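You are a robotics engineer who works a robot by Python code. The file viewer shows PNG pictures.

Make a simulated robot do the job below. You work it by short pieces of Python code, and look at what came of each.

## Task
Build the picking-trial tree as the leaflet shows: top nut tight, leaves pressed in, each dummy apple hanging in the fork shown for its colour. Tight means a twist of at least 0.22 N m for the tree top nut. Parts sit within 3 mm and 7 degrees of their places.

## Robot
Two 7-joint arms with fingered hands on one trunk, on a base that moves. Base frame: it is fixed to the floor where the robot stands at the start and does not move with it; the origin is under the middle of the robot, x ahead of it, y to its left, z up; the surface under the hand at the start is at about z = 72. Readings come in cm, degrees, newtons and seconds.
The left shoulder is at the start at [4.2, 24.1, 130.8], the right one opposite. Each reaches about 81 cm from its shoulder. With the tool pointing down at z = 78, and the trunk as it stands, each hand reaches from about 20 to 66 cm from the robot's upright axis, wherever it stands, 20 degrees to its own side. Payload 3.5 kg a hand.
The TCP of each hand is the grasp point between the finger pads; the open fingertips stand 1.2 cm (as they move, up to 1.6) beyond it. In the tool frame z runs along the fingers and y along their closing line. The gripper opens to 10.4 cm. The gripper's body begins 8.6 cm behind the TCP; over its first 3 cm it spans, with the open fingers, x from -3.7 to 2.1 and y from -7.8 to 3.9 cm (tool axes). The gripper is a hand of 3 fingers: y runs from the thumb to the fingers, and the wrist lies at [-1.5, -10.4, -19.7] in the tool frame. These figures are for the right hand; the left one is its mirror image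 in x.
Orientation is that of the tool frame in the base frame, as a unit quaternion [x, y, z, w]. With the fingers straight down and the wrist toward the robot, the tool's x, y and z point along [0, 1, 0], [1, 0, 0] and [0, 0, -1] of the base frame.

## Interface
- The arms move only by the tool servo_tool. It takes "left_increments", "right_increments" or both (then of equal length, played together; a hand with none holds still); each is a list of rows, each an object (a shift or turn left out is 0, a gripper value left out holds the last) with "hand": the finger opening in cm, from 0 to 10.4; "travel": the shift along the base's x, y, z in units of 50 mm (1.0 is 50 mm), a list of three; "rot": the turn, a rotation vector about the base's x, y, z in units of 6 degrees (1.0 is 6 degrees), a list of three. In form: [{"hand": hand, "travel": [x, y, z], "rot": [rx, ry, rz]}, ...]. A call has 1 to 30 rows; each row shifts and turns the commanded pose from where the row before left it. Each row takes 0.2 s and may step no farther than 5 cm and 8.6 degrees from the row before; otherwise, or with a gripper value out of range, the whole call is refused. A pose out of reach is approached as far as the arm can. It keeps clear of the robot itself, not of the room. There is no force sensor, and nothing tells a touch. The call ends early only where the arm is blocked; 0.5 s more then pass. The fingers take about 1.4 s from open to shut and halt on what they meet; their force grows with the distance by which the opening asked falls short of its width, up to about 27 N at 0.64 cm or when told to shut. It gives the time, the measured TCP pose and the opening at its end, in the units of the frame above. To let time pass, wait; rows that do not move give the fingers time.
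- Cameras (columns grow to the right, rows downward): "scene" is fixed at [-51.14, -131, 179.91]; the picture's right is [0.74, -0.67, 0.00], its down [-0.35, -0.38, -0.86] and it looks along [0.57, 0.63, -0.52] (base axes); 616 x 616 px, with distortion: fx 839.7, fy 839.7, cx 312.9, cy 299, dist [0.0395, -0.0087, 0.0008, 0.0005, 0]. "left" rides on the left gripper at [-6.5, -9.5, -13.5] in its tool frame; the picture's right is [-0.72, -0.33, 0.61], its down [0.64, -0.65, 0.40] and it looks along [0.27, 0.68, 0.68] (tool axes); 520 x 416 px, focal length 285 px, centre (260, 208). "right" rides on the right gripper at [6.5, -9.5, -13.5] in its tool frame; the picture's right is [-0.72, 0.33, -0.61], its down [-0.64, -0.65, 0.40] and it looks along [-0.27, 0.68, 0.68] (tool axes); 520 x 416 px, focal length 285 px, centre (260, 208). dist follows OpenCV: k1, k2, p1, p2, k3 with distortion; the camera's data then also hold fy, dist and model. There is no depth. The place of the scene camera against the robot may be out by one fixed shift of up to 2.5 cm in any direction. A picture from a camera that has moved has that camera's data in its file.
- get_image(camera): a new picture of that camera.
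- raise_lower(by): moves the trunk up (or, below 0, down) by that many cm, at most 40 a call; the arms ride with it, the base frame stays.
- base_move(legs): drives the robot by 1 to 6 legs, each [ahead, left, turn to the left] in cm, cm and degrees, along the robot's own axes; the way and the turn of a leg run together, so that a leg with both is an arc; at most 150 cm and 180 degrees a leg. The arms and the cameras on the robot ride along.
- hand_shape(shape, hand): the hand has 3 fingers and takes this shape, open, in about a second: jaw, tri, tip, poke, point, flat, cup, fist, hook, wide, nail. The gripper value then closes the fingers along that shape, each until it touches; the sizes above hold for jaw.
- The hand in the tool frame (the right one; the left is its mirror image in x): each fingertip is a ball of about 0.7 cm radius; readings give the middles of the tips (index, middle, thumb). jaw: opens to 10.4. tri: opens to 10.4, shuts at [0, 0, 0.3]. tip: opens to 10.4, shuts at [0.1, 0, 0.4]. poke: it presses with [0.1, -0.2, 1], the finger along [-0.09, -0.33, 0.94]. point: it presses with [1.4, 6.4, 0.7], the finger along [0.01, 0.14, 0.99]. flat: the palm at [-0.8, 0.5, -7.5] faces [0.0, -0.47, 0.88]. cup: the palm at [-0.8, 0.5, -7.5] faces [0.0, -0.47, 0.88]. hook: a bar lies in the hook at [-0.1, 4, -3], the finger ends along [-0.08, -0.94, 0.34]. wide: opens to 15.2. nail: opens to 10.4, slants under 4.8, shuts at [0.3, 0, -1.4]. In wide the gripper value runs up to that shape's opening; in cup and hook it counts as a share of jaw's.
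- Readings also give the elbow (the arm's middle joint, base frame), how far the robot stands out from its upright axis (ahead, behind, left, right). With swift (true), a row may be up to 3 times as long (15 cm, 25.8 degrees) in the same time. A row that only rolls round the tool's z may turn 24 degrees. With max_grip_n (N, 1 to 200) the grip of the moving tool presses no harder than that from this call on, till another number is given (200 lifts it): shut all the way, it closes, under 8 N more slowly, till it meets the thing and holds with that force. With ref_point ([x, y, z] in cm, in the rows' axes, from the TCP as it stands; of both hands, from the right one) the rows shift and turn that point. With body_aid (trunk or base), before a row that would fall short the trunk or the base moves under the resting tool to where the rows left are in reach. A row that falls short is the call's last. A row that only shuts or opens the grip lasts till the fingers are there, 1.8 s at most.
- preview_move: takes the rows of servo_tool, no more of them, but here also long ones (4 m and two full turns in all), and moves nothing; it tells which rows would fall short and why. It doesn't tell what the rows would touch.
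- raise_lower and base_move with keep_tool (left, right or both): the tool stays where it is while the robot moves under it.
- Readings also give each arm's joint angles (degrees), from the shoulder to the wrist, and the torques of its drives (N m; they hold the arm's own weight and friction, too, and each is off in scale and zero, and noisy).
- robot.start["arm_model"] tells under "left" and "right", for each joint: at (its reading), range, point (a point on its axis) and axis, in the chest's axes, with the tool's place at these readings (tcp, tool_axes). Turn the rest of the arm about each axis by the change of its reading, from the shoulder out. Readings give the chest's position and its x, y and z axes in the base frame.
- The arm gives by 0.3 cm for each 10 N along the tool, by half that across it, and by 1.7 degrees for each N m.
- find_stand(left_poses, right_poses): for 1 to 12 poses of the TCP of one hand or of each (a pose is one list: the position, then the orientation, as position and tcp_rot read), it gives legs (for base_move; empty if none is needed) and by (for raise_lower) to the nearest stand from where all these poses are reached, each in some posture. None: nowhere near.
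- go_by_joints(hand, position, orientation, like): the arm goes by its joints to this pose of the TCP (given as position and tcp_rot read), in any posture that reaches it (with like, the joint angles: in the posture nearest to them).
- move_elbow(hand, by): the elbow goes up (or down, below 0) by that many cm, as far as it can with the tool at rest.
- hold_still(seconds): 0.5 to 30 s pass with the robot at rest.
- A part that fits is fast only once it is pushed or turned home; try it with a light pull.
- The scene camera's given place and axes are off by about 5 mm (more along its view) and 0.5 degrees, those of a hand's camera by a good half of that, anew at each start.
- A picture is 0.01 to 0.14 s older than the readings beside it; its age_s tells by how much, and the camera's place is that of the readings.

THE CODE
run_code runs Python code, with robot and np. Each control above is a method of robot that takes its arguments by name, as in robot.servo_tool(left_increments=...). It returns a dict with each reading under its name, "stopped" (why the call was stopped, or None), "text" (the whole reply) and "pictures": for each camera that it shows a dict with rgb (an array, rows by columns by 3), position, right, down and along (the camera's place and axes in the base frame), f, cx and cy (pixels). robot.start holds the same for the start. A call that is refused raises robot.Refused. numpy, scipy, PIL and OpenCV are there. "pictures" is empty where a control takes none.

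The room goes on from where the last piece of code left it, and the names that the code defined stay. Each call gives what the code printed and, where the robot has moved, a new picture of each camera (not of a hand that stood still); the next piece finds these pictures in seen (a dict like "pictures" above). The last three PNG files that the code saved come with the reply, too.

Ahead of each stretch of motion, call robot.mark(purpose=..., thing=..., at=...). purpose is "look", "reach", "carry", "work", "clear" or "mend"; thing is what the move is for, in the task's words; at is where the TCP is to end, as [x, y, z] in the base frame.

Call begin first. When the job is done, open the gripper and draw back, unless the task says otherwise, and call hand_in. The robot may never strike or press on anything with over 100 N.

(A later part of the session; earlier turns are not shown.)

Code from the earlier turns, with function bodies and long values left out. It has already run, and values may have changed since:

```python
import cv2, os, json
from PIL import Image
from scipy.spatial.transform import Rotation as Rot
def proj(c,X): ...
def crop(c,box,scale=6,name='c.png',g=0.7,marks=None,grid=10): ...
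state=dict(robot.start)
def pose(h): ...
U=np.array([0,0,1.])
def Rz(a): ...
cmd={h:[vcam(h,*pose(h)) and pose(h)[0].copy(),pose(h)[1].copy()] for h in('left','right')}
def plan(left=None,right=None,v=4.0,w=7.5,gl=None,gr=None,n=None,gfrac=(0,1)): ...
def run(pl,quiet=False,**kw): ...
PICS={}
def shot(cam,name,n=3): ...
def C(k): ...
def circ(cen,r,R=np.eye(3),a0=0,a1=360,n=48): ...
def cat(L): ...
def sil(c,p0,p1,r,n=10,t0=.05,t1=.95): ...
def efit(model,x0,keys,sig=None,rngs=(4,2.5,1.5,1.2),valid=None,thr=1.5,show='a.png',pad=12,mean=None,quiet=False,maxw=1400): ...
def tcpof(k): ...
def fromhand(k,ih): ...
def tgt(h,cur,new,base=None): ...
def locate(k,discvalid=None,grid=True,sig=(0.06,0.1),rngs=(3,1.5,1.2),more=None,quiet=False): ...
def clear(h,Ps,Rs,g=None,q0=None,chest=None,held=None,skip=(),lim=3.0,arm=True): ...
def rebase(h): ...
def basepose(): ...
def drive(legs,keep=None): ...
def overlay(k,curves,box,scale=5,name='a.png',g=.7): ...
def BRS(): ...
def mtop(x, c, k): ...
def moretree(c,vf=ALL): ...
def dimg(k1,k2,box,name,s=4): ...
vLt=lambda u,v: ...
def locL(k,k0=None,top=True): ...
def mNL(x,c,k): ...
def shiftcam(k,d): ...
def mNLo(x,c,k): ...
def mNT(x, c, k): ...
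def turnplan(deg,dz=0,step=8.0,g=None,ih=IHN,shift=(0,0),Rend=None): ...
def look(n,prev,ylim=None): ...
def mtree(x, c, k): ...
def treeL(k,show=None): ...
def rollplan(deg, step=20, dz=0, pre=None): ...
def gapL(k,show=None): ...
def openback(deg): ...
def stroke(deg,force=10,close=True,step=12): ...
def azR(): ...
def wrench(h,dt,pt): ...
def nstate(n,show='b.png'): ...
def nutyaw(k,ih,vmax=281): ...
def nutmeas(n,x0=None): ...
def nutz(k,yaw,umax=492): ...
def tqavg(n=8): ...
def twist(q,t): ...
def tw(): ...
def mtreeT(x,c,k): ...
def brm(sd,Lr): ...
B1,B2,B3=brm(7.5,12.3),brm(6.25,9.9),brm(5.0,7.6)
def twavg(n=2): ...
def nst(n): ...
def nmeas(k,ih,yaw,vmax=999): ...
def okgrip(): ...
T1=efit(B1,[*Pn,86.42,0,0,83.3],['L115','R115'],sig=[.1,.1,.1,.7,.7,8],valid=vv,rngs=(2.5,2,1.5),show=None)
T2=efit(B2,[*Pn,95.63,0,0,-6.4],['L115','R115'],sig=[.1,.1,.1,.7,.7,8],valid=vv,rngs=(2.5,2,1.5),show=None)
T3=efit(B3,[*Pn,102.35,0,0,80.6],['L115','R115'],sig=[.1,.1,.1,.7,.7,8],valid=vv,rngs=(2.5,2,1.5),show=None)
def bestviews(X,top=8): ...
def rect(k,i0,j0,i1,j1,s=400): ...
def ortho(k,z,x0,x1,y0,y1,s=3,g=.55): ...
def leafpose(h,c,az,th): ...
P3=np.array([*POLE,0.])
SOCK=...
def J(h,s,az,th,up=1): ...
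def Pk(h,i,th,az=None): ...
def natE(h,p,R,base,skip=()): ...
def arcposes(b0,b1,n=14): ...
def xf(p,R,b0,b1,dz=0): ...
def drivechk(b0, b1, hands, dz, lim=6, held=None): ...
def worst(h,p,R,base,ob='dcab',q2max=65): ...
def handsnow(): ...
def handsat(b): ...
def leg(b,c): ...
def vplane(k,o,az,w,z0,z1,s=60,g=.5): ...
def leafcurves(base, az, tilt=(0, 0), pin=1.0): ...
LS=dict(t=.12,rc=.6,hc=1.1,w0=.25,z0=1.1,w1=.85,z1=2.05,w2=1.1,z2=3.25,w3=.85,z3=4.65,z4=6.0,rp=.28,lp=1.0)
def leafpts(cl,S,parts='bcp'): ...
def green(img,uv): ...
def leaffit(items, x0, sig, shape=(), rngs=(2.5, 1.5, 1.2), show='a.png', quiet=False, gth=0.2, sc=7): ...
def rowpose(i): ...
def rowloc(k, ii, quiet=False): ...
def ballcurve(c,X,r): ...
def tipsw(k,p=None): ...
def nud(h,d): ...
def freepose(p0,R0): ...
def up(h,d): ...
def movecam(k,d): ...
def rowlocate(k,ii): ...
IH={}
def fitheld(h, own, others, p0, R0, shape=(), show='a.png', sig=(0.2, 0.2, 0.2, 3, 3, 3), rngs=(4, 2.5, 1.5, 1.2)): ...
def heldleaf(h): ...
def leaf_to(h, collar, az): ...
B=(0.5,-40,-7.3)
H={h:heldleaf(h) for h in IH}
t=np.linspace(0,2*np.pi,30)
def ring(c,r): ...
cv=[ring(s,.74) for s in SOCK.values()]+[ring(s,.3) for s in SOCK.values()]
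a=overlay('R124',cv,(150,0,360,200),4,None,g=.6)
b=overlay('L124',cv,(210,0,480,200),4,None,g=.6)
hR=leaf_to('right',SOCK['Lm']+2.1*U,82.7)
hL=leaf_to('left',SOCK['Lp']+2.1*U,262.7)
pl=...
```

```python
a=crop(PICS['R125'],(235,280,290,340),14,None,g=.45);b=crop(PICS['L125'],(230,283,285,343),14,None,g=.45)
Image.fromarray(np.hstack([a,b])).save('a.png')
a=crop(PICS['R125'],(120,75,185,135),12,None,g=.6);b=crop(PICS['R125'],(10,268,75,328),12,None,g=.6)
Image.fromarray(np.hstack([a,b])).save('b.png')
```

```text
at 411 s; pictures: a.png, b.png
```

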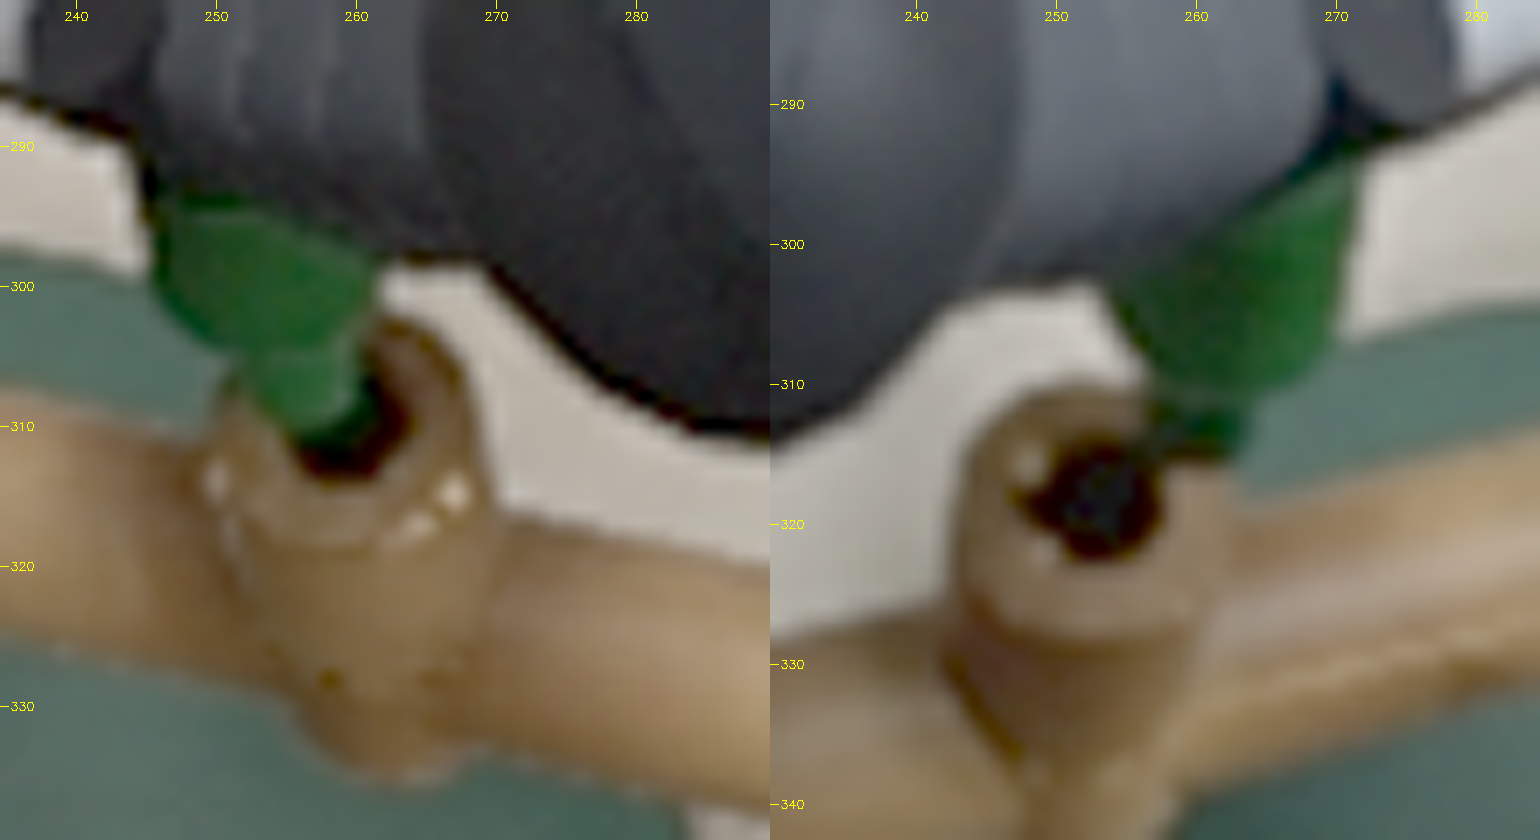

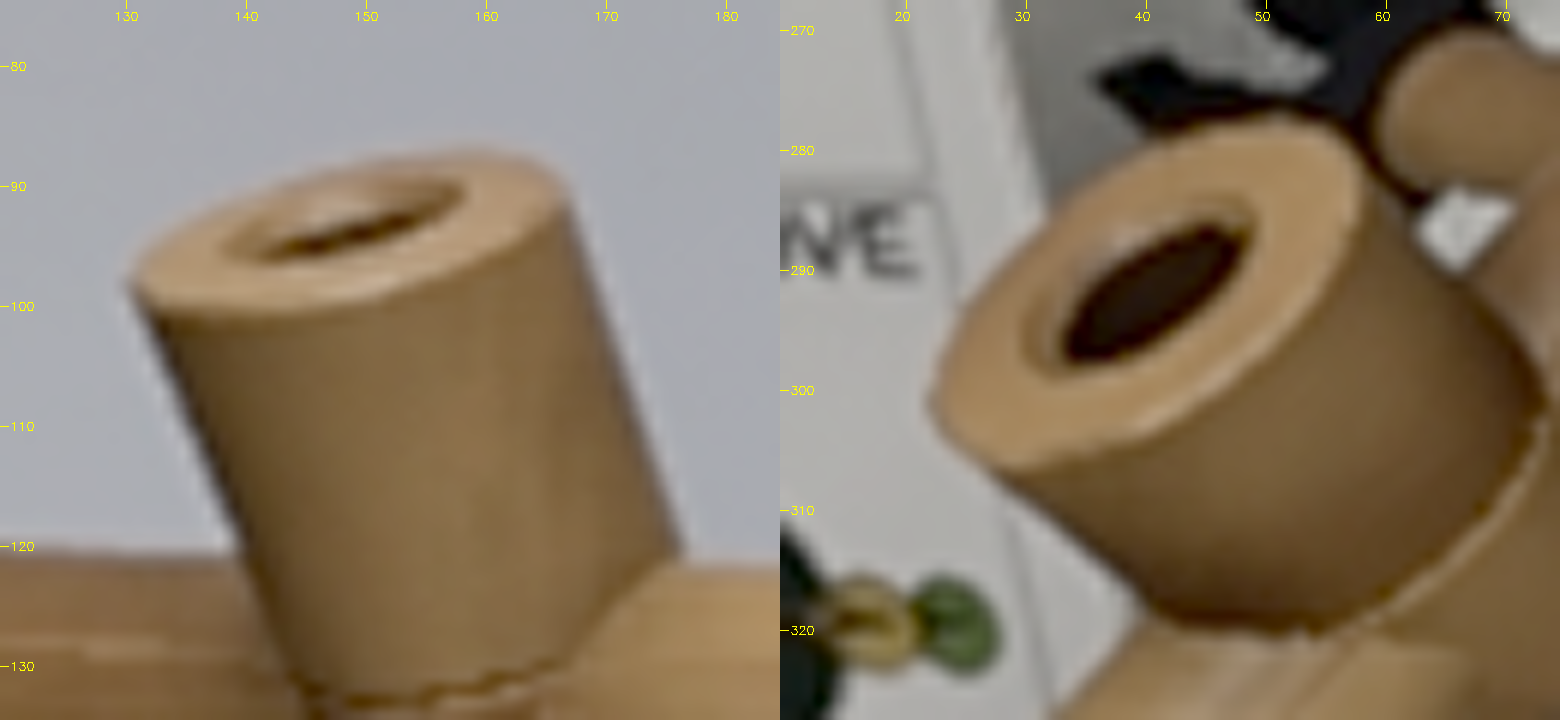

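```python
def brownmask(k):
    im=cv2.GaussianBlur(PICS[k]['rgb'].astype(np.float32),(0,0),.7);m=((im[...,0]-im[...,2])/(im[...,0]+6)>.33)&(im[...,0]>im[...,1]*1.1)&(im[...,1]>im[...,0]*.4)
    m=cv2.dilate(m.astype(np.uint8),np.ones((5,5),np.uint8));return lambda u,v:m[np.clip(v,0,415).astype(int),np.clip(u,0,519).astype(int)]>0
def treeloc(k,sig=(.15,.2),rngs=(5,3,1.5,1.2)):
    vf=brownmask(k)
    locate(k,None,grid=True,sig=sig,rngs=rngs,more=lambda c:[(B1(T1,c,k),vf),(B2(T2,c,k),vf),(B3(T3,c,k),vf),(cat([sil(c,P3+U*a,P3+U*b,1.487,n=8) for a,b in((74.5,83.5),(87,93),(96,100),(102.6,104))]),vf)])
def sockfit(k,s,show='b.png'):
    c0=SOCK[s]
    def m(x,c,k):
        o=c0+[x[0],x[1],0];return cat([circ(o,.736,n=24),sil(c,o-U*.1,o-U*1.0,.736,n=4,t0=0,t1=1)])
    img=PICS[k]['rgb'];vf=lambda u,v:green(cv2.dilate(img,np.ones((1,1),np.uint8)),np.c_[u,v])<.12
    x=efit(m,[0,0],[k],[.2,.2],rngs=(2.5,1.5,1.2),valid={k:vf},show=show,maxw=500);return c0+[x[0],x[1],0]
def heldnow(h,k,others=(),sig=(.1,.1,.1,1.5,1.5,1.5),show='a.png'):
    p0,R0=fromhand(k,IH[h]);return fitheld(h,k,list(others),p0,R0,sig=sig,show=show,rngs=(3,1.5,1.2))
for k in('R125','L125'): treeloc(k);print(tcpof(k)[0]-PICS[k]['tcp'][0])
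ims=[]
for h,k,s in(('right','R125','Lm'),('left','L125','Lp')):
    sk=sockfit(k,s,'t.png');ims.append(np.array(Image.open('t.png')))
    p,R,ih,x=heldnow(h,k,show='t.png');ims.append(np.array(Image.open('t.png')))
    print(h,'socket',sk,'tip-socket',p-R[:,2]*LS['lp']-sk)
def hs(ims,name='a.png'):
    H_=max(t.shape[0] for t in ims);Image.fromarray(np.hstack([np.pad(t,((0,H_-t.shape[0]),(0,4),(0,0))) for t in ims])).save(name)
hs(ims);import os;os.remove('t.png')
```

```text
locate R125 [ 0.05  0.03 -0.01 -0.06 -0.08  0.09] [19, 53, 59, 46, 54] med 0.18
[-0.06 -0.13  0.02]
locate L125 [ 0.13 -0.01  0.03  0.4   0.15 -0.16] [41, 68, 40, 47] med 0.26
[-0.09 -0.05 -0.18]
fit [-0.008, 0.02] sd [0.011, 0.01] {'R125': (23, 0.26)}
leaf [-0.046, -0.006, 0.05, 0.959, 2.927, 1.712] sd [0.053, 0.024, 0.066, 0.153, 0.315, 0.833] {} [('R125', 40, 0.09)]
right collar [ 44.84 -56.7   89.35] pin tip [ 44.79 -56.69  88.3 ] axis [ 0.05 -0.01  1.  ] tilt 3.0 yaw 84.5 in hand [-2.44 -0.42  2.25]
right socket [ 45.19 -56.66  87.25] tip-socket [-0.4  -0.03  1.05]
fit [-0.04, 0.085] sd [0.01, 0.01] {'L125': (24, 0.2)}
leaf [0.027, -0.047, -0.007, -0.483, 2.323, 0.283] sd [0.046, 0.036, 0.067, 0.235, 0.332, 1.013] {} [('L125', 37, 0.09)]
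left collar [ 46.88 -42.07  89.33] pin tip [ 46.83 -42.07  88.28] axis [0.05 0.   1.  ] tilt 2.7 yaw 82.8 in hand [ 2.42 -0.46  2.29]
left socket [ 47.06 -41.72  87.25] tip-socket [-0.23 -0.36  1.03]
at 411 s; pictures: a.png
```

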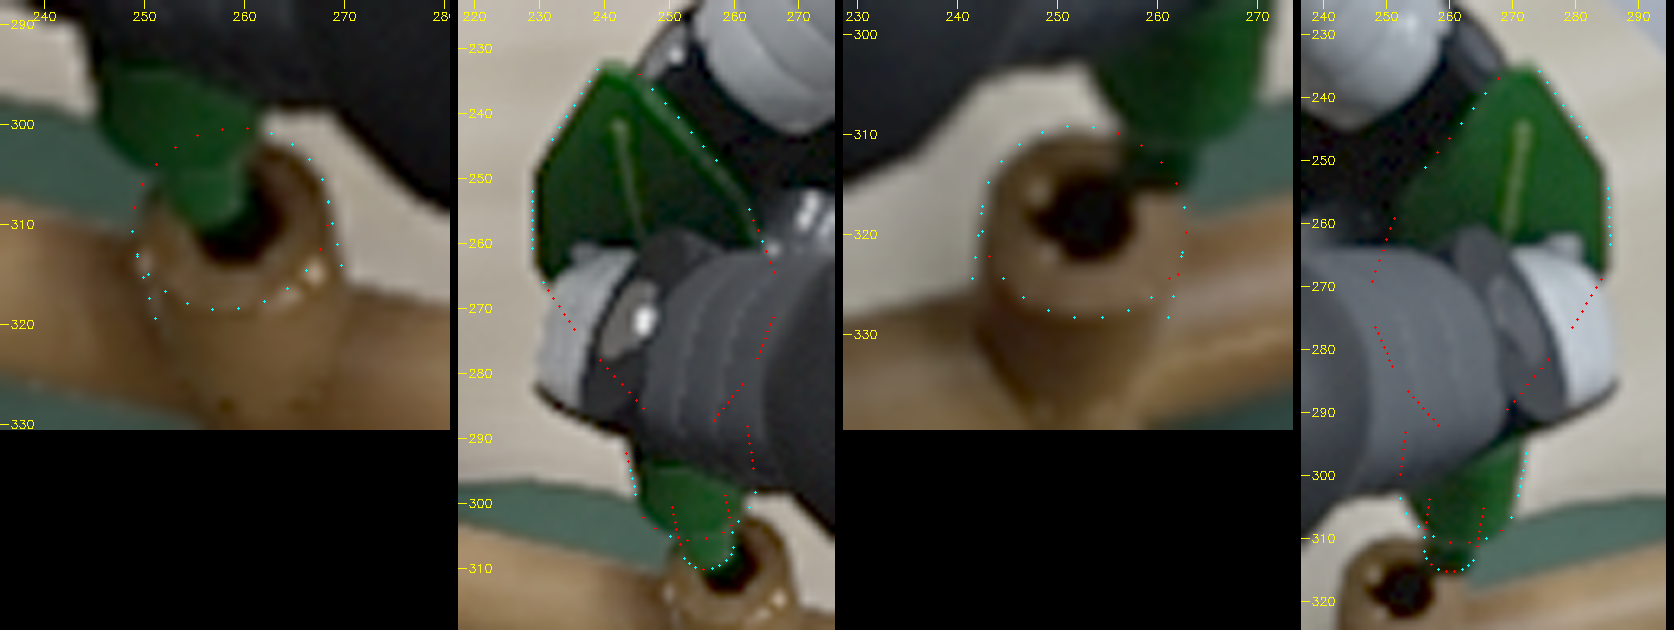

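```python
def holefit(k,s,r=.33,show=None):
    c0=SOCK[s]-U*.1;img=PICS[k]['rgb']
    def m(x,c,k): return circ(c0+[x[0],x[1],0],x[2],n=24)
    vf=lambda u,v:green(img,np.c_[u,v])<.1
    x=efit(m,[0,0,r],[k],[.2,.2,.015],rngs=(2.5,1.5,1.2),valid={k:vf},show=show,maxw=400,thr=4,quiet=True);return SOCK[s]+[x[0],x[1],0]
AZS=dict(Lp=82.72,Lm=82.72,Mf=-6.43,Mn=-6.43,Tp=80.52,Tm=80.52)
MEAS={}
def meas(h,k,s,others=(),hole=True):
    sk=sockfit(k,s,'t.png');ims=[np.array(Image.open('t.png'))]
    if hole:
        hk=holefit(k,s,show='t.png');ims.append(np.array(Image.open('t.png')));print('rim',sk-SOCK[s],'hole',hk-SOCK[s]);sk=(sk+hk)/2
    p,R,ih,x=heldnow(h,k,others,show='t.png');ims.append(np.array(Image.open('t.png')));os.remove('t.png')
    IH[h]=ih;MEAS[h]=(p,R,sk,s);print('>>',h,'tip-socket',p-R[:,2]*LS['lp']-sk,'collar-socket',p-sk);return ims
def aim(h,tipz,rot=1.0,off=(0,0)):
    p,R,sk,s=MEAS[h];yaw=np.degrees(np.arctan2(R[1,0],R[0,0]));az=yaw+(AZS[s]-yaw+90)%180-90
    Rn=Rot.from_rotvec(rot*Rot.from_matrix(Rz(az)@R.T).as_rotvec()).as_matrix()@R
    return tgt(h,(p,R),(sk+[off[0],off[1],tipz]+Rn[:,2]*LS['lp'],Rn))
hs(meas('right','R125','Lm')+meas('left','L125','Lp'))
pl=plan(right=[aim('right',.28)],left=[aim('left',.28)],n=4)
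for h in pl: print(h,pl[h]['P'][-1]-pl[h]['P'][0]);clear(h,pl[h]['P'],pl[h]['R'],held=None)
```

```text
fit [-0.008, 0.02] sd [0.011, 0.01] {'R125': (23, 0.26)}
rim [-0.01  0.02  0.  ] hole [-0.01 -0.03  0.  ]
leaf [-0.046, -0.006, 0.05, 0.959, 2.927, 1.712] sd [0.053, 0.024, 0.066, 0.153, 0.315, 0.833] {} [('R125', 40, 0.09)]
right collar [ 44.84 -56.7   89.35] pin tip [ 44.79 -56.69  88.3 ] axis [ 0.05 -0.01  1.  ] tilt 3.0 yaw 84.5 in hand [-2.44 -0.42  2.25]
>> right tip-socket [-0.4  -0.    1.05] collar-socket [-0.34 -0.02  2.1 ]
fit [-0.04, 0.085] sd [0.01, 0.01] {'L125': (24, 0.2)}
rim [-0.04  0.09  0.  ] hole [0.   0.02 0.  ]
leaf [0.027, -0.047, -0.007, -0.483, 2.323, 0.283] sd [0.046, 0.036, 0.067, 0.235, 0.332, 1.013] {} [('L125', 37, 0.09)]
left collar [ 46.88 -42.07  89.33] pin tip [ 46.83 -42.07  88.28] axis [0.05 0.   1.  ] tilt 2.7 yaw 82.8 in hand [ 2.42 -0.46  2.29]
>> left tip-socket [-0.25 -0.32  1.03] collar-socket [-0.2  -0.32  2.08]
left [ 0.05  0.32 -0.73]
left clearances {('t3', 'hand'): (1.5, 0), ('t1s0', 'hand'): (2.9, 4)} end q [ 25.  32. -58.  88.  20. -16.  76.] max ik err 0.0 elbow [ 20.61  -4.21 111.68]
right [ 0.17  0.06 -0.74]
right clearances {('t3', 'hand'): (1.8, 0), ('t1s1', 'hand'): (2.9, 4)} end q [ 24.  40. -56.  90.  33. -12.  68.] max ik err 0.0 elbow [  8.77 -82.82 113.56]
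at 411 s; pictures: none, as the robot has not moved
```

```python
run(pl)
TQ={h:[np.array(state[h+'_joint torques'])] for h in('left','right')}
shot('right','R126');shot('left','L126')
for k in('R126','L126'): treeloc(k);print(tcpof(k)[0]-PICS[k]['tcp'][0])
hs(meas('right','R126','Lm',hole=False)+meas('left','L126','Lp',hole=False),'m.png')
a=crop(PICS['R126'],(235,280,290,340),14,None,g=.45);b=crop(PICS['L126'],(230,283,285,343),14,None,g=.45)
hs([a,b],'n.png')
```

```text
left read [ 47.27 -41.66  92.12] read-cmd [-0.11 -0.19  0.16] rot err [ 0.14 -0.07 -0.16] gap 0.01 q [24.9, 31.5, -57.9, 88.2, 19.9, -16.1, 76.2] elbow [20.6, -4.33, 111.34]
right read [ 45.53 -56.61  91.98] read-cmd [ 0.03  0.11 -0.01] rot err [0.14 0.15 0.02] gap 0.01 q [23.6, 40.1, -56.5, 89.3, 33.5, -11.3, 68.1] elbow [8.74, -82.85, 113.97]
locate R126 [-0.04  0.06 -0.05  0.18 -0.04  0.01] [48, 63, 42, 46] med 0.17
[-0.15 -0.16 -0.05]
locate L126 [ 0.15  0.1   0.02  0.28  0.19 -0.07] [47, 65, 32, 39] med 0.29
[-0.02  0.03 -0.16]
fit [-0.082, -0.031] sd [0.013, 0.008] {'R126': (18, 0.07)}
leaf [-0.009, -0.005, 0.012, 0.0, -0.034, 0.381] sd [0.057, 0.022, 0.064, 0.156, 0.319, 1.027] {} [('R126', 40, 0.12)]
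right collar [ 45.21 -56.67  88.6 ] pin tip [ 45.2  -56.67  87.55] axis [ 0. -0.  1.] tilt 0.2 yaw 82.9 in hand [-2.44 -0.42  2.23]
>> right tip-socket [0.09 0.04 0.3 ] collar-socket [0.09 0.04 1.35]
fit [-0.043, 0.064] sd [0.01, 0.009] {'L126': (23, 0.15)}
leaf [-0.027, 0.026, 0.011, 0.518, 0.417, -0.188] sd [0.049, 0.036, 0.066, 0.265, 0.361, 1.018] {} [('L126', 34, 0.1)]
left collar [ 47.03 -41.63  88.61] pin tip [ 47.03 -41.62  87.56] axis [ 0.   -0.01  1.  ] tilt 0.5 yaw 82.7 in hand [ 2.44 -0.51  2.24]
>> left tip-socket [-0.03  0.11  0.31] collar-socket [-0.03  0.1   1.36]
at 412 s; pictures: scene, right, left, m.png, n.png
```

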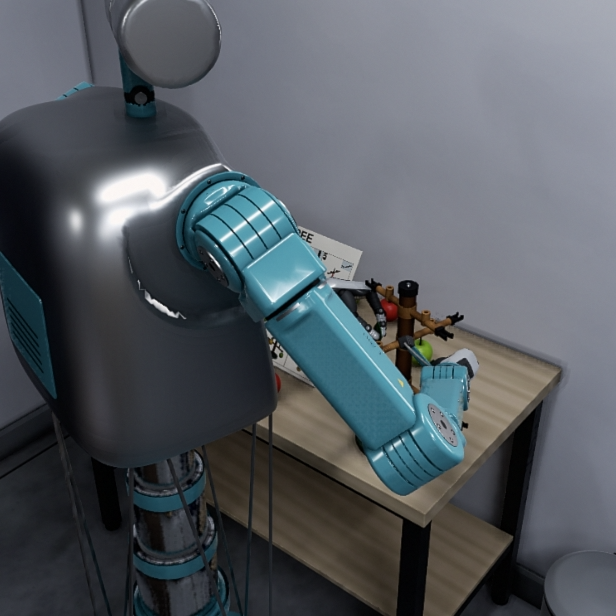

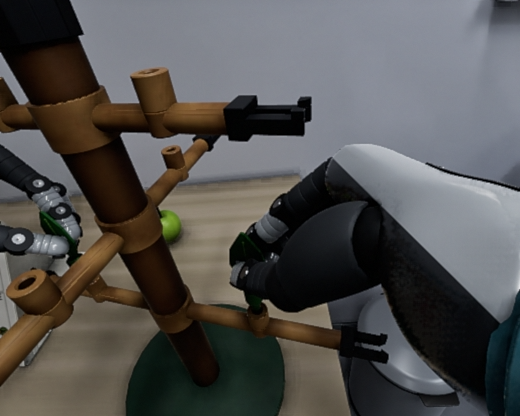

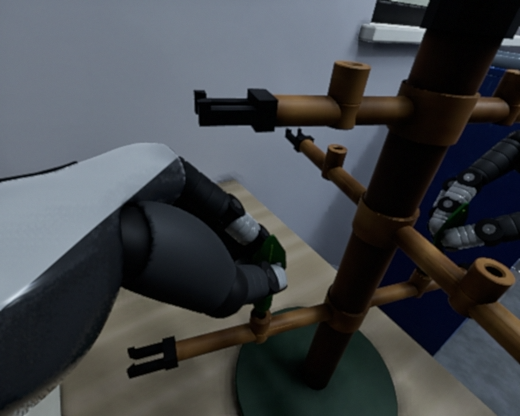

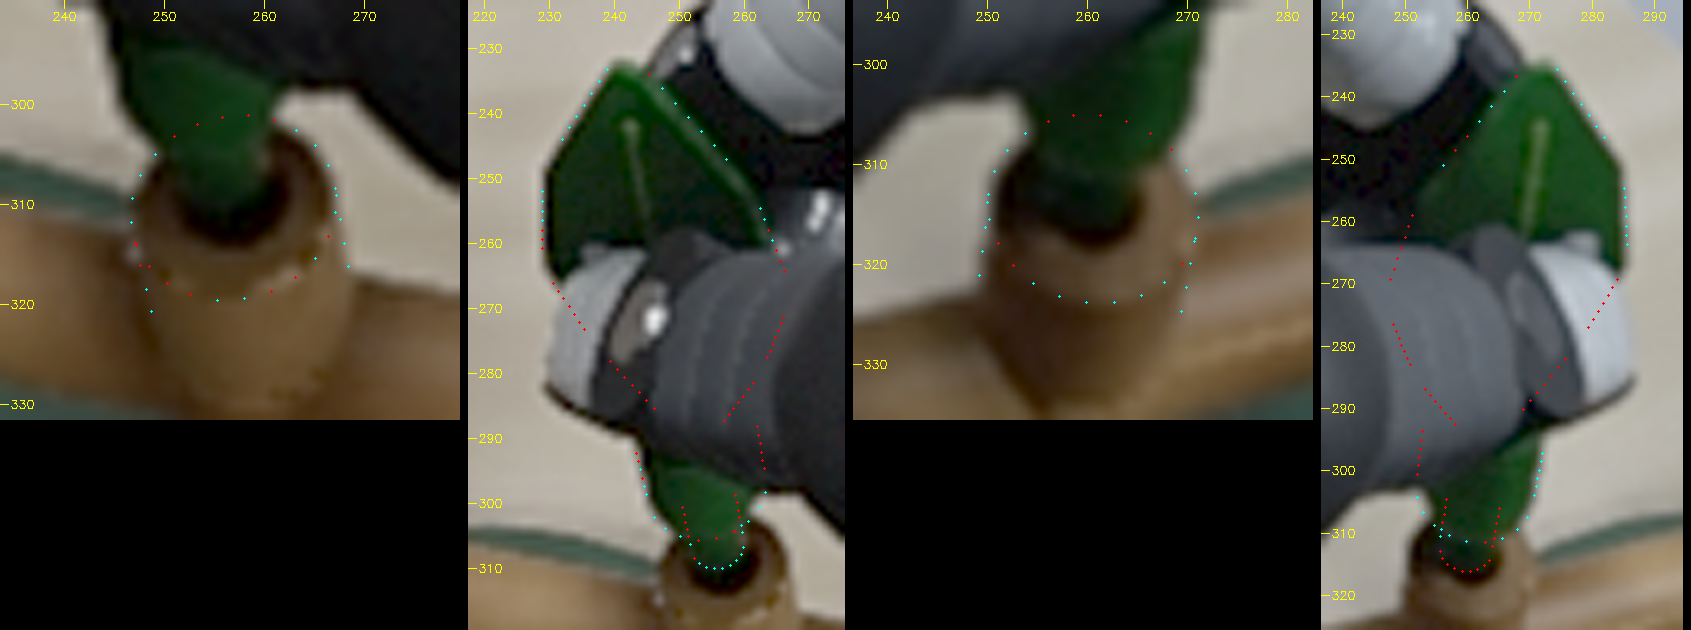

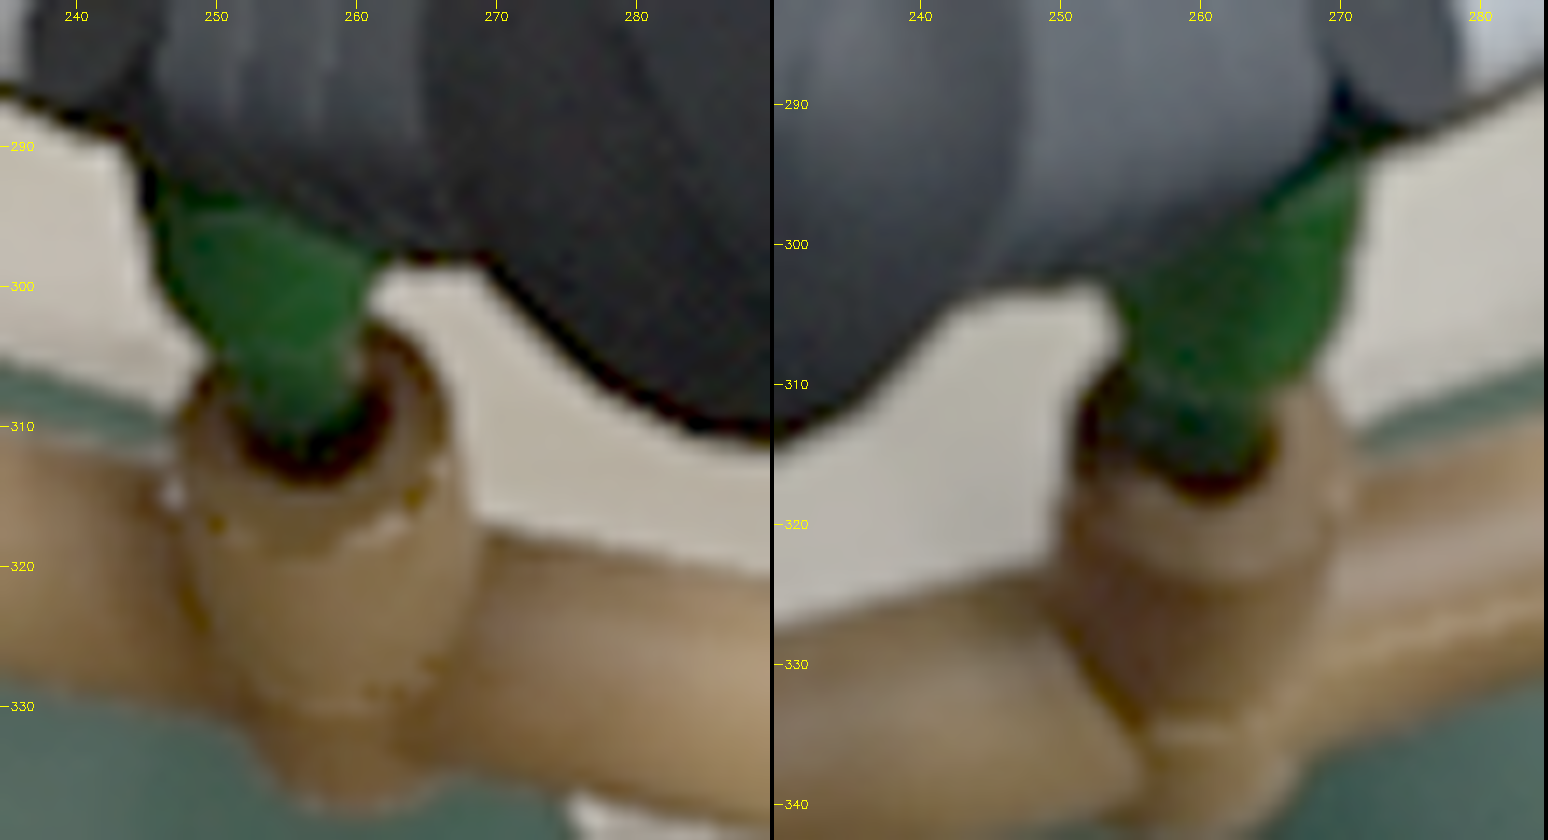

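```python
def sh_(h,d): return (cmd[h][0]+np.array(d,float),cmd[h][1])
robot.mark(purpose='work',thing='leaves',at=[float(x) for x in cmd['right'][0]-1.4*U])
pl=plan(right=[sh_('right',[-.05,-.02,-.2]),sh_('right',[-.05,-.02,-.85])],left=[sh_('left',[.03,-.1,-.2]),sh_('left',[.03,-.1,-.85])],n=5)
run(pl)
def force(h,ref=0):
    tq=np.array(state[h+'_joint torques']);TQ[h].append(tq);w=wrench(h,tq-TQ[h][ref],pose(h)[0]-U*3);print(h,'force on thing',w[:3].round(1),'dtau',(tq-TQ[h][ref]).round(2))
force('right');force('left')
shot('right','R127');shot('left','L127')
for k in('R127','L127'): treeloc(k)
def seat(h,k,s,others=()):
    p,R,ih,x=heldnow(h,k,others,show='t.png');im=np.array(Image.open('t.png'));os.remove('t.png');print('>>',h,'collar-socket',p-SOCK[s],'hand z over socket',tcpof(k)[0][2]-SOCK[s][2]);return im
i1=seat('right','R127','Lm');i2=seat('left','L127','Lp')
a=crop(PICS['R127'],(235,280,290,340),10,None,g=.45);b=crop(PICS['L127'],(230,283,285,343),10,None,g=.45)
hs([a,i1,b,i2],'m.png')
```

```text
left read [ 47.38 -41.7   91.33] read-cmd [-0.03 -0.13  0.22] rot err [ 0.06 -0.21 -0.27] gap 0.01 q [24.9, 30.6, -58.3, 86.1, 19.9, -14.6, 75.8] elbow [20.61, -4.63, 111.71]
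right read [ 45.41 -56.67  91.31] read-cmd [-0.04  0.07  0.17] rot err [ 0.21  0.07 -0.01] gap 0.05 q [23.7, 39.5, -57.2, 87.6, 33.6, -9.9, 67.7] elbow [8.92, -82.33, 113.34]
right force on thing [-1.3 -0.2 -1.4] dtau [-1.03  0.35 -0.96 -0.52  0.01 -0.39 -0.09]
left force on thing [-0.5  0.3 -2.7] dtau [-1.68  0.55 -0.86 -1.02 -0.07 -0.54 -0.1 ]
locate R127 [ 0.02  0.1  -0.16 -0.12 -0.26 -0.03] [56, 54, 42, 45] med 0.17
locate L127 [ 0.07 -0.01 -0.03  0.18  0.08 -0.08] [50, 56, 31, 41] med 0.32
leaf [-0.038, -0.051, 0.05, -0.489, -0.132, 1.652] sd [0.056, 0.021, 0.065, 0.185, 0.392, 1.069] {} [('R127', 36, 0.1)]
right collar [ 45.1  -56.74  87.91] pin tip [ 45.1  -56.74  86.86] axis [-0.    0.01  1.  ] tilt 0.4 yaw 84.4 in hand [-2.45 -0.43  2.14]
>> right collar-socket [-0.1  -0.06  0.66] hand z over socket 3.937752646898417
leaf [0.024, 0.016, 0.017, 0.341, 0.436, 0.316] sd [0.05, 0.037, 0.066, 0.273, 0.382, 0.975] {} [('L127', 33, 0.11)]
left collar [ 47.08 -41.7   87.85] pin tip [ 47.07 -41.69  86.8 ] axis [ 0.01 -0.01  1.  ] tilt 0.9 yaw 83.0 in hand [ 2.45 -0.52  2.21]
>> left collar-socket [-0.02  0.1   0.6 ] hand z over socket 3.9328126935482004
at 413 s; pictures: scene, right, left, m.png
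```

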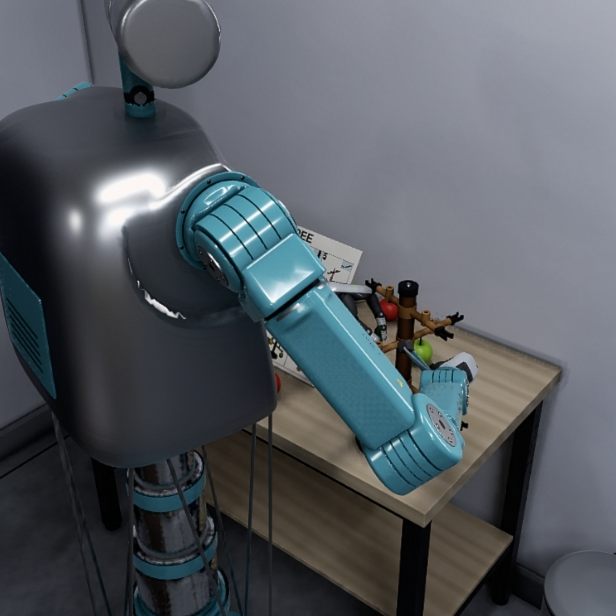

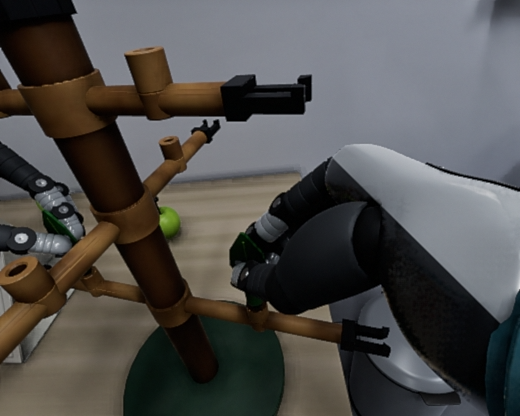

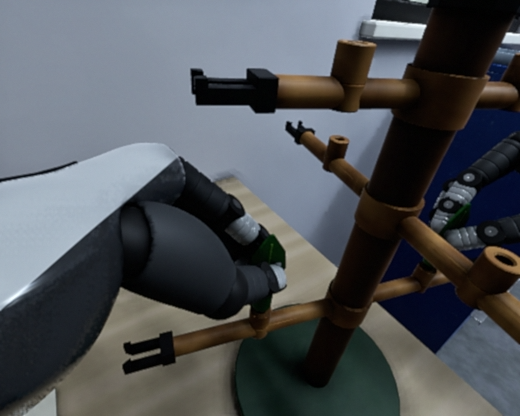

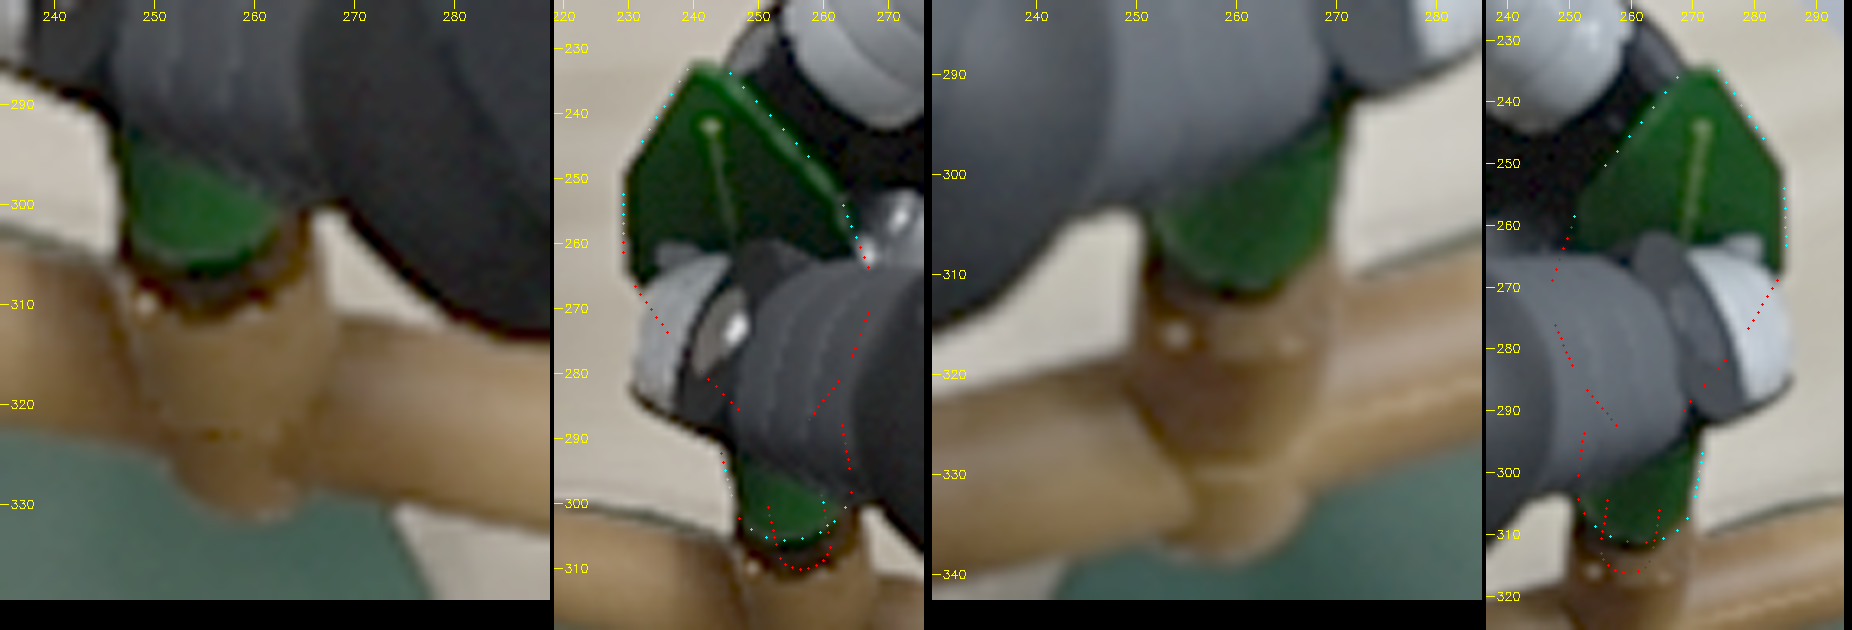

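```python
run(plan(right=[sh_('right',[0.03,0.02,-.9])],left=[sh_('left',[0,-.04,-.88])],n=5))
force('right');force('left')
shot('right','R128');shot('left','L128')
for k in('R128','L128'): treeloc(k)
i1=seat('right','R128','Lm');i2=seat('left','L128','Lp')
a=crop(PICS['R128'],(235,280,290,340),10,None,g=.45);b=crop(PICS['L128'],(230,283,285,343),10,None,g=.45)
hs([a,i1,b,i2],'m.png')
```

```text
left read [ 47.41 -41.81  90.69] read-cmd [-0.   -0.2   0.46] rot err [-0.06 -0.39 -0.11] gap 0.01 q [24.8, 29.9, -58.5, 84.3, 19.8, -13.2, 75.4] elbow [20.55, -5.02, 111.33]
right read [ 45.5  -56.67  90.47] read-cmd [0.02 0.05 0.23] rot err [ 0.21  0.07 -0.01] gap 0.03 q [24.3, 39.0, -58.4, 85.6, 34.1, -8.2, 67.3] elbow [9.34, -82.35, 113.39]
right force on thing [-0.7  0.1 -4.5] dtau [-1.89  0.43 -1.75 -1.29 -0.08 -0.95 -0.22]
left force on thing [-1.5 -0.2 -5.4] dtau [-2.51  1.06 -2.59 -2.06  0.05 -0.86 -0.16]
locate R128 [ 0.01  0.06 -0.08 -0.02 -0.13 -0.21] [47, 53, 39, 46] med 0.19
locate L128 [ 0.18  0.04  0.    0.21  0.39 -0.17] [47, 56, 31, 35] med 0.27
leaf [-0.025, -0.014, 0.066, 0.018, 2.756, 1.262] sd [0.056, 0.021, 0.064, 0.179, 0.416, 1.054] {} [('R128', 40, 0.13)]
right collar [ 45.07 -56.68  87.29] pin tip [ 45.02 -56.68  86.24] axis [ 0.05 -0.01  1.  ] tilt 2.7 yaw 84.1 in hand [-2.41 -0.58  2.14]
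>> right collar-socket [-0.13 -0.    0.04] hand z over socket 3.300643780899037
leaf [-0.034, 0.024, 0.077, 1.718, 1.395, -1.365] sd [0.05, 0.037, 0.065, 0.279, 0.382, 1.001] {} [('L128', 35, 0.13)]
left collar [ 46.99 -41.66  87.31] pin tip [ 46.97 -41.62  86.26] axis [ 0.02 -0.04  1.  ] tilt 2.4 yaw 81.4 in hand [ 2.44 -0.62  2.11]
>> left collar-socket [-0.11  0.14  0.06] hand z over socket 3.329581345323575
at 415 s; pictures: scene, right, left, m.png
```

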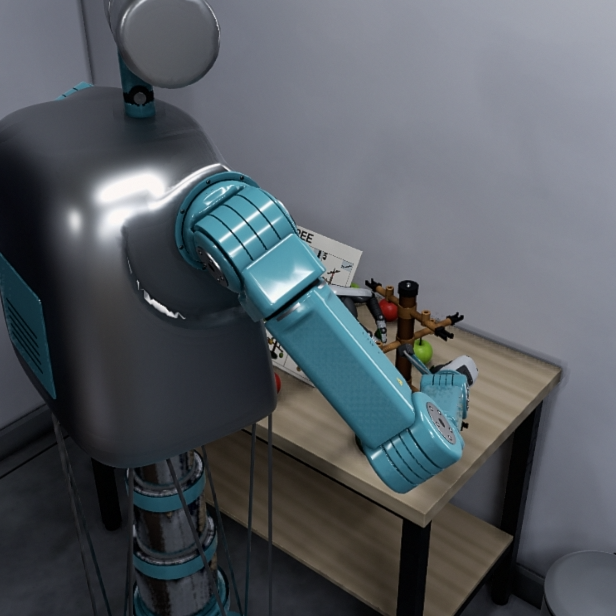

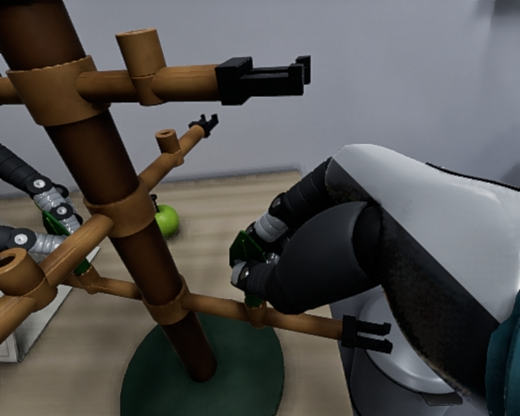

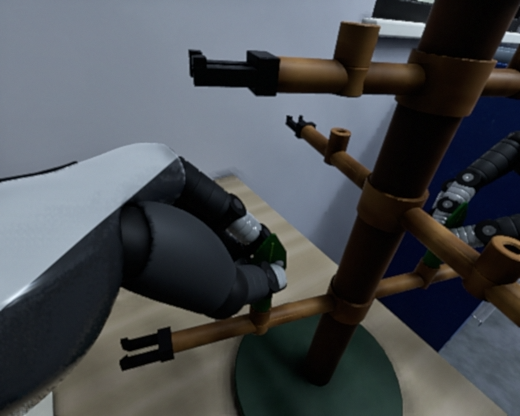

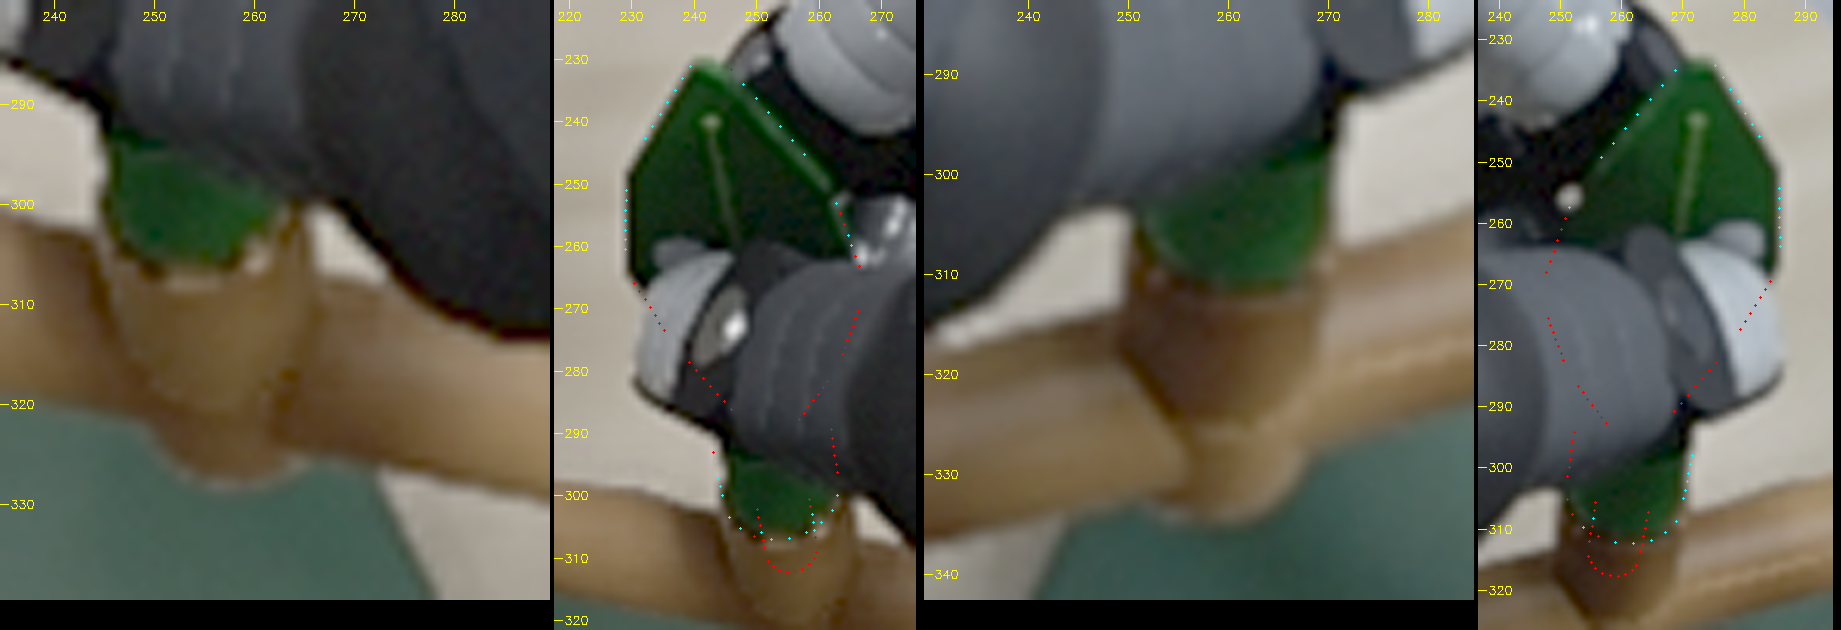

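```python
def joint(k,s,r=22,sc=14,mk=True):
    u=proj(C(k),SOCK[s]);return crop(PICS[k],(u[0]-r,u[1]-r,u[0]+r,u[1]+r),sc,None,g=.5,marks=[proj(C(k),ring(SOCK[s],.736))] if mk else None)
hs([joint('R128','Lp',mk=False),joint('L128','Lm',mk=False),joint('R128','Lp')])
```

```text
at 415 s; pictures: a.png
```

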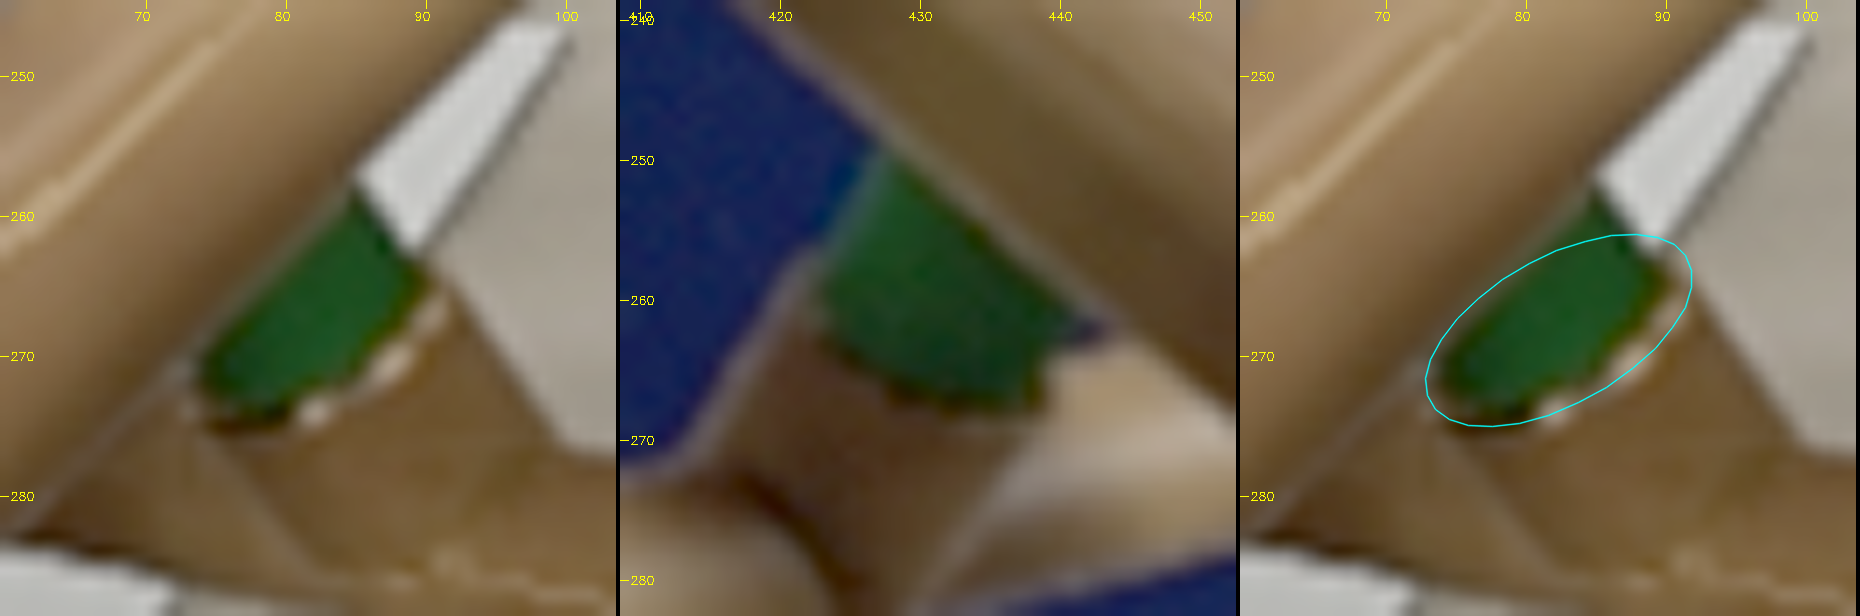

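```python
run(plan(right=[sh_('right',[-.14,0.02,-.4])],left=[sh_('left',[-.1,0.06,-.4])],n=3))
force('right');force('left')
shot('right','R129');shot('left','L129')
for k in('R129','L129'): treeloc(k)
i1=seat('right','R129','Lm');i2=seat('left','L129','Lp')
hs([joint('R129','Lp',sc=10,mk=False),i2,joint('L129','Lm',sc=10,mk=False),i1],'m.png')
```

```text
left read [ 47.52 -41.62  90.61] read-cmd [ 0.21 -0.07  0.78] rot err [-0.32 -0.48 -0.16] gap 0.01 q [24.8, 29.8, -58.6, 83.7, 19.9, -12.4, 75.3] elbow [20.65, -5.13, 111.25]
right read [ 45.36 -56.82  90.51] read-cmd [ 0.02 -0.12  0.67] rot err [ 0.28 -0.34 -0.1 ] gap 0.02 q [23.9, 38.8, -58.1, 85.3, 33.8, -7.7, 67.2] elbow [8.88, -82.37, 113.28]
right force on thing [-3.5  0.3 -7.5] dtau [-4.8   0.72 -3.74 -2.13 -0.11 -1.76 -0.35]
left force on thing [ -2.9   0.9 -10.6] dtau [-6.04  2.05 -4.25 -3.79 -0.16 -2.15 -0.36]
locate R129 [-0.05 -0.02 -0.08 -0.06 -0.2  -0.13] [54, 49, 41, 43] med 0.2
locate L129 [ 0.01 -0.01 -0.03  0.16  0.13 -0.  ] [41, 56, 28, 36] med 0.29
leaf [-0.043, 0.01, 0.127, -0.061, 2.789, 2.261] sd [0.058, 0.022, 0.064, 0.191, 0.443, 1.169] {} [('R129', 32, 0.12)]
right collar [ 45.04 -56.68  87.28] pin tip [ 45.   -56.68  86.24] axis [ 0.04 -0.    1.  ] tilt 2.4 yaw 85.0 in hand [-2.35 -0.6   2.11]
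>> right collar-socket [-0.15 -0.    0.03] hand z over socket 3.2333010102206003
leaf [-0.002, -0.0, 0.088, 1.653, 1.937, -1.163] sd [0.051, 0.037, 0.064, 0.295, 0.383, 0.999] {} [('L129', 32, 0.13)]
left collar [ 47.06 -41.71  87.23] pin tip [ 47.04 -41.68  86.18] axis [ 0.03 -0.03  1.  ] tilt 2.2 yaw 81.5 in hand [ 2.41 -0.62  2.12]
>> left collar-socket [-0.04  0.09 -0.02] hand z over socket 3.2369955218738653
at 416 s; pictures: scene, m.png
```

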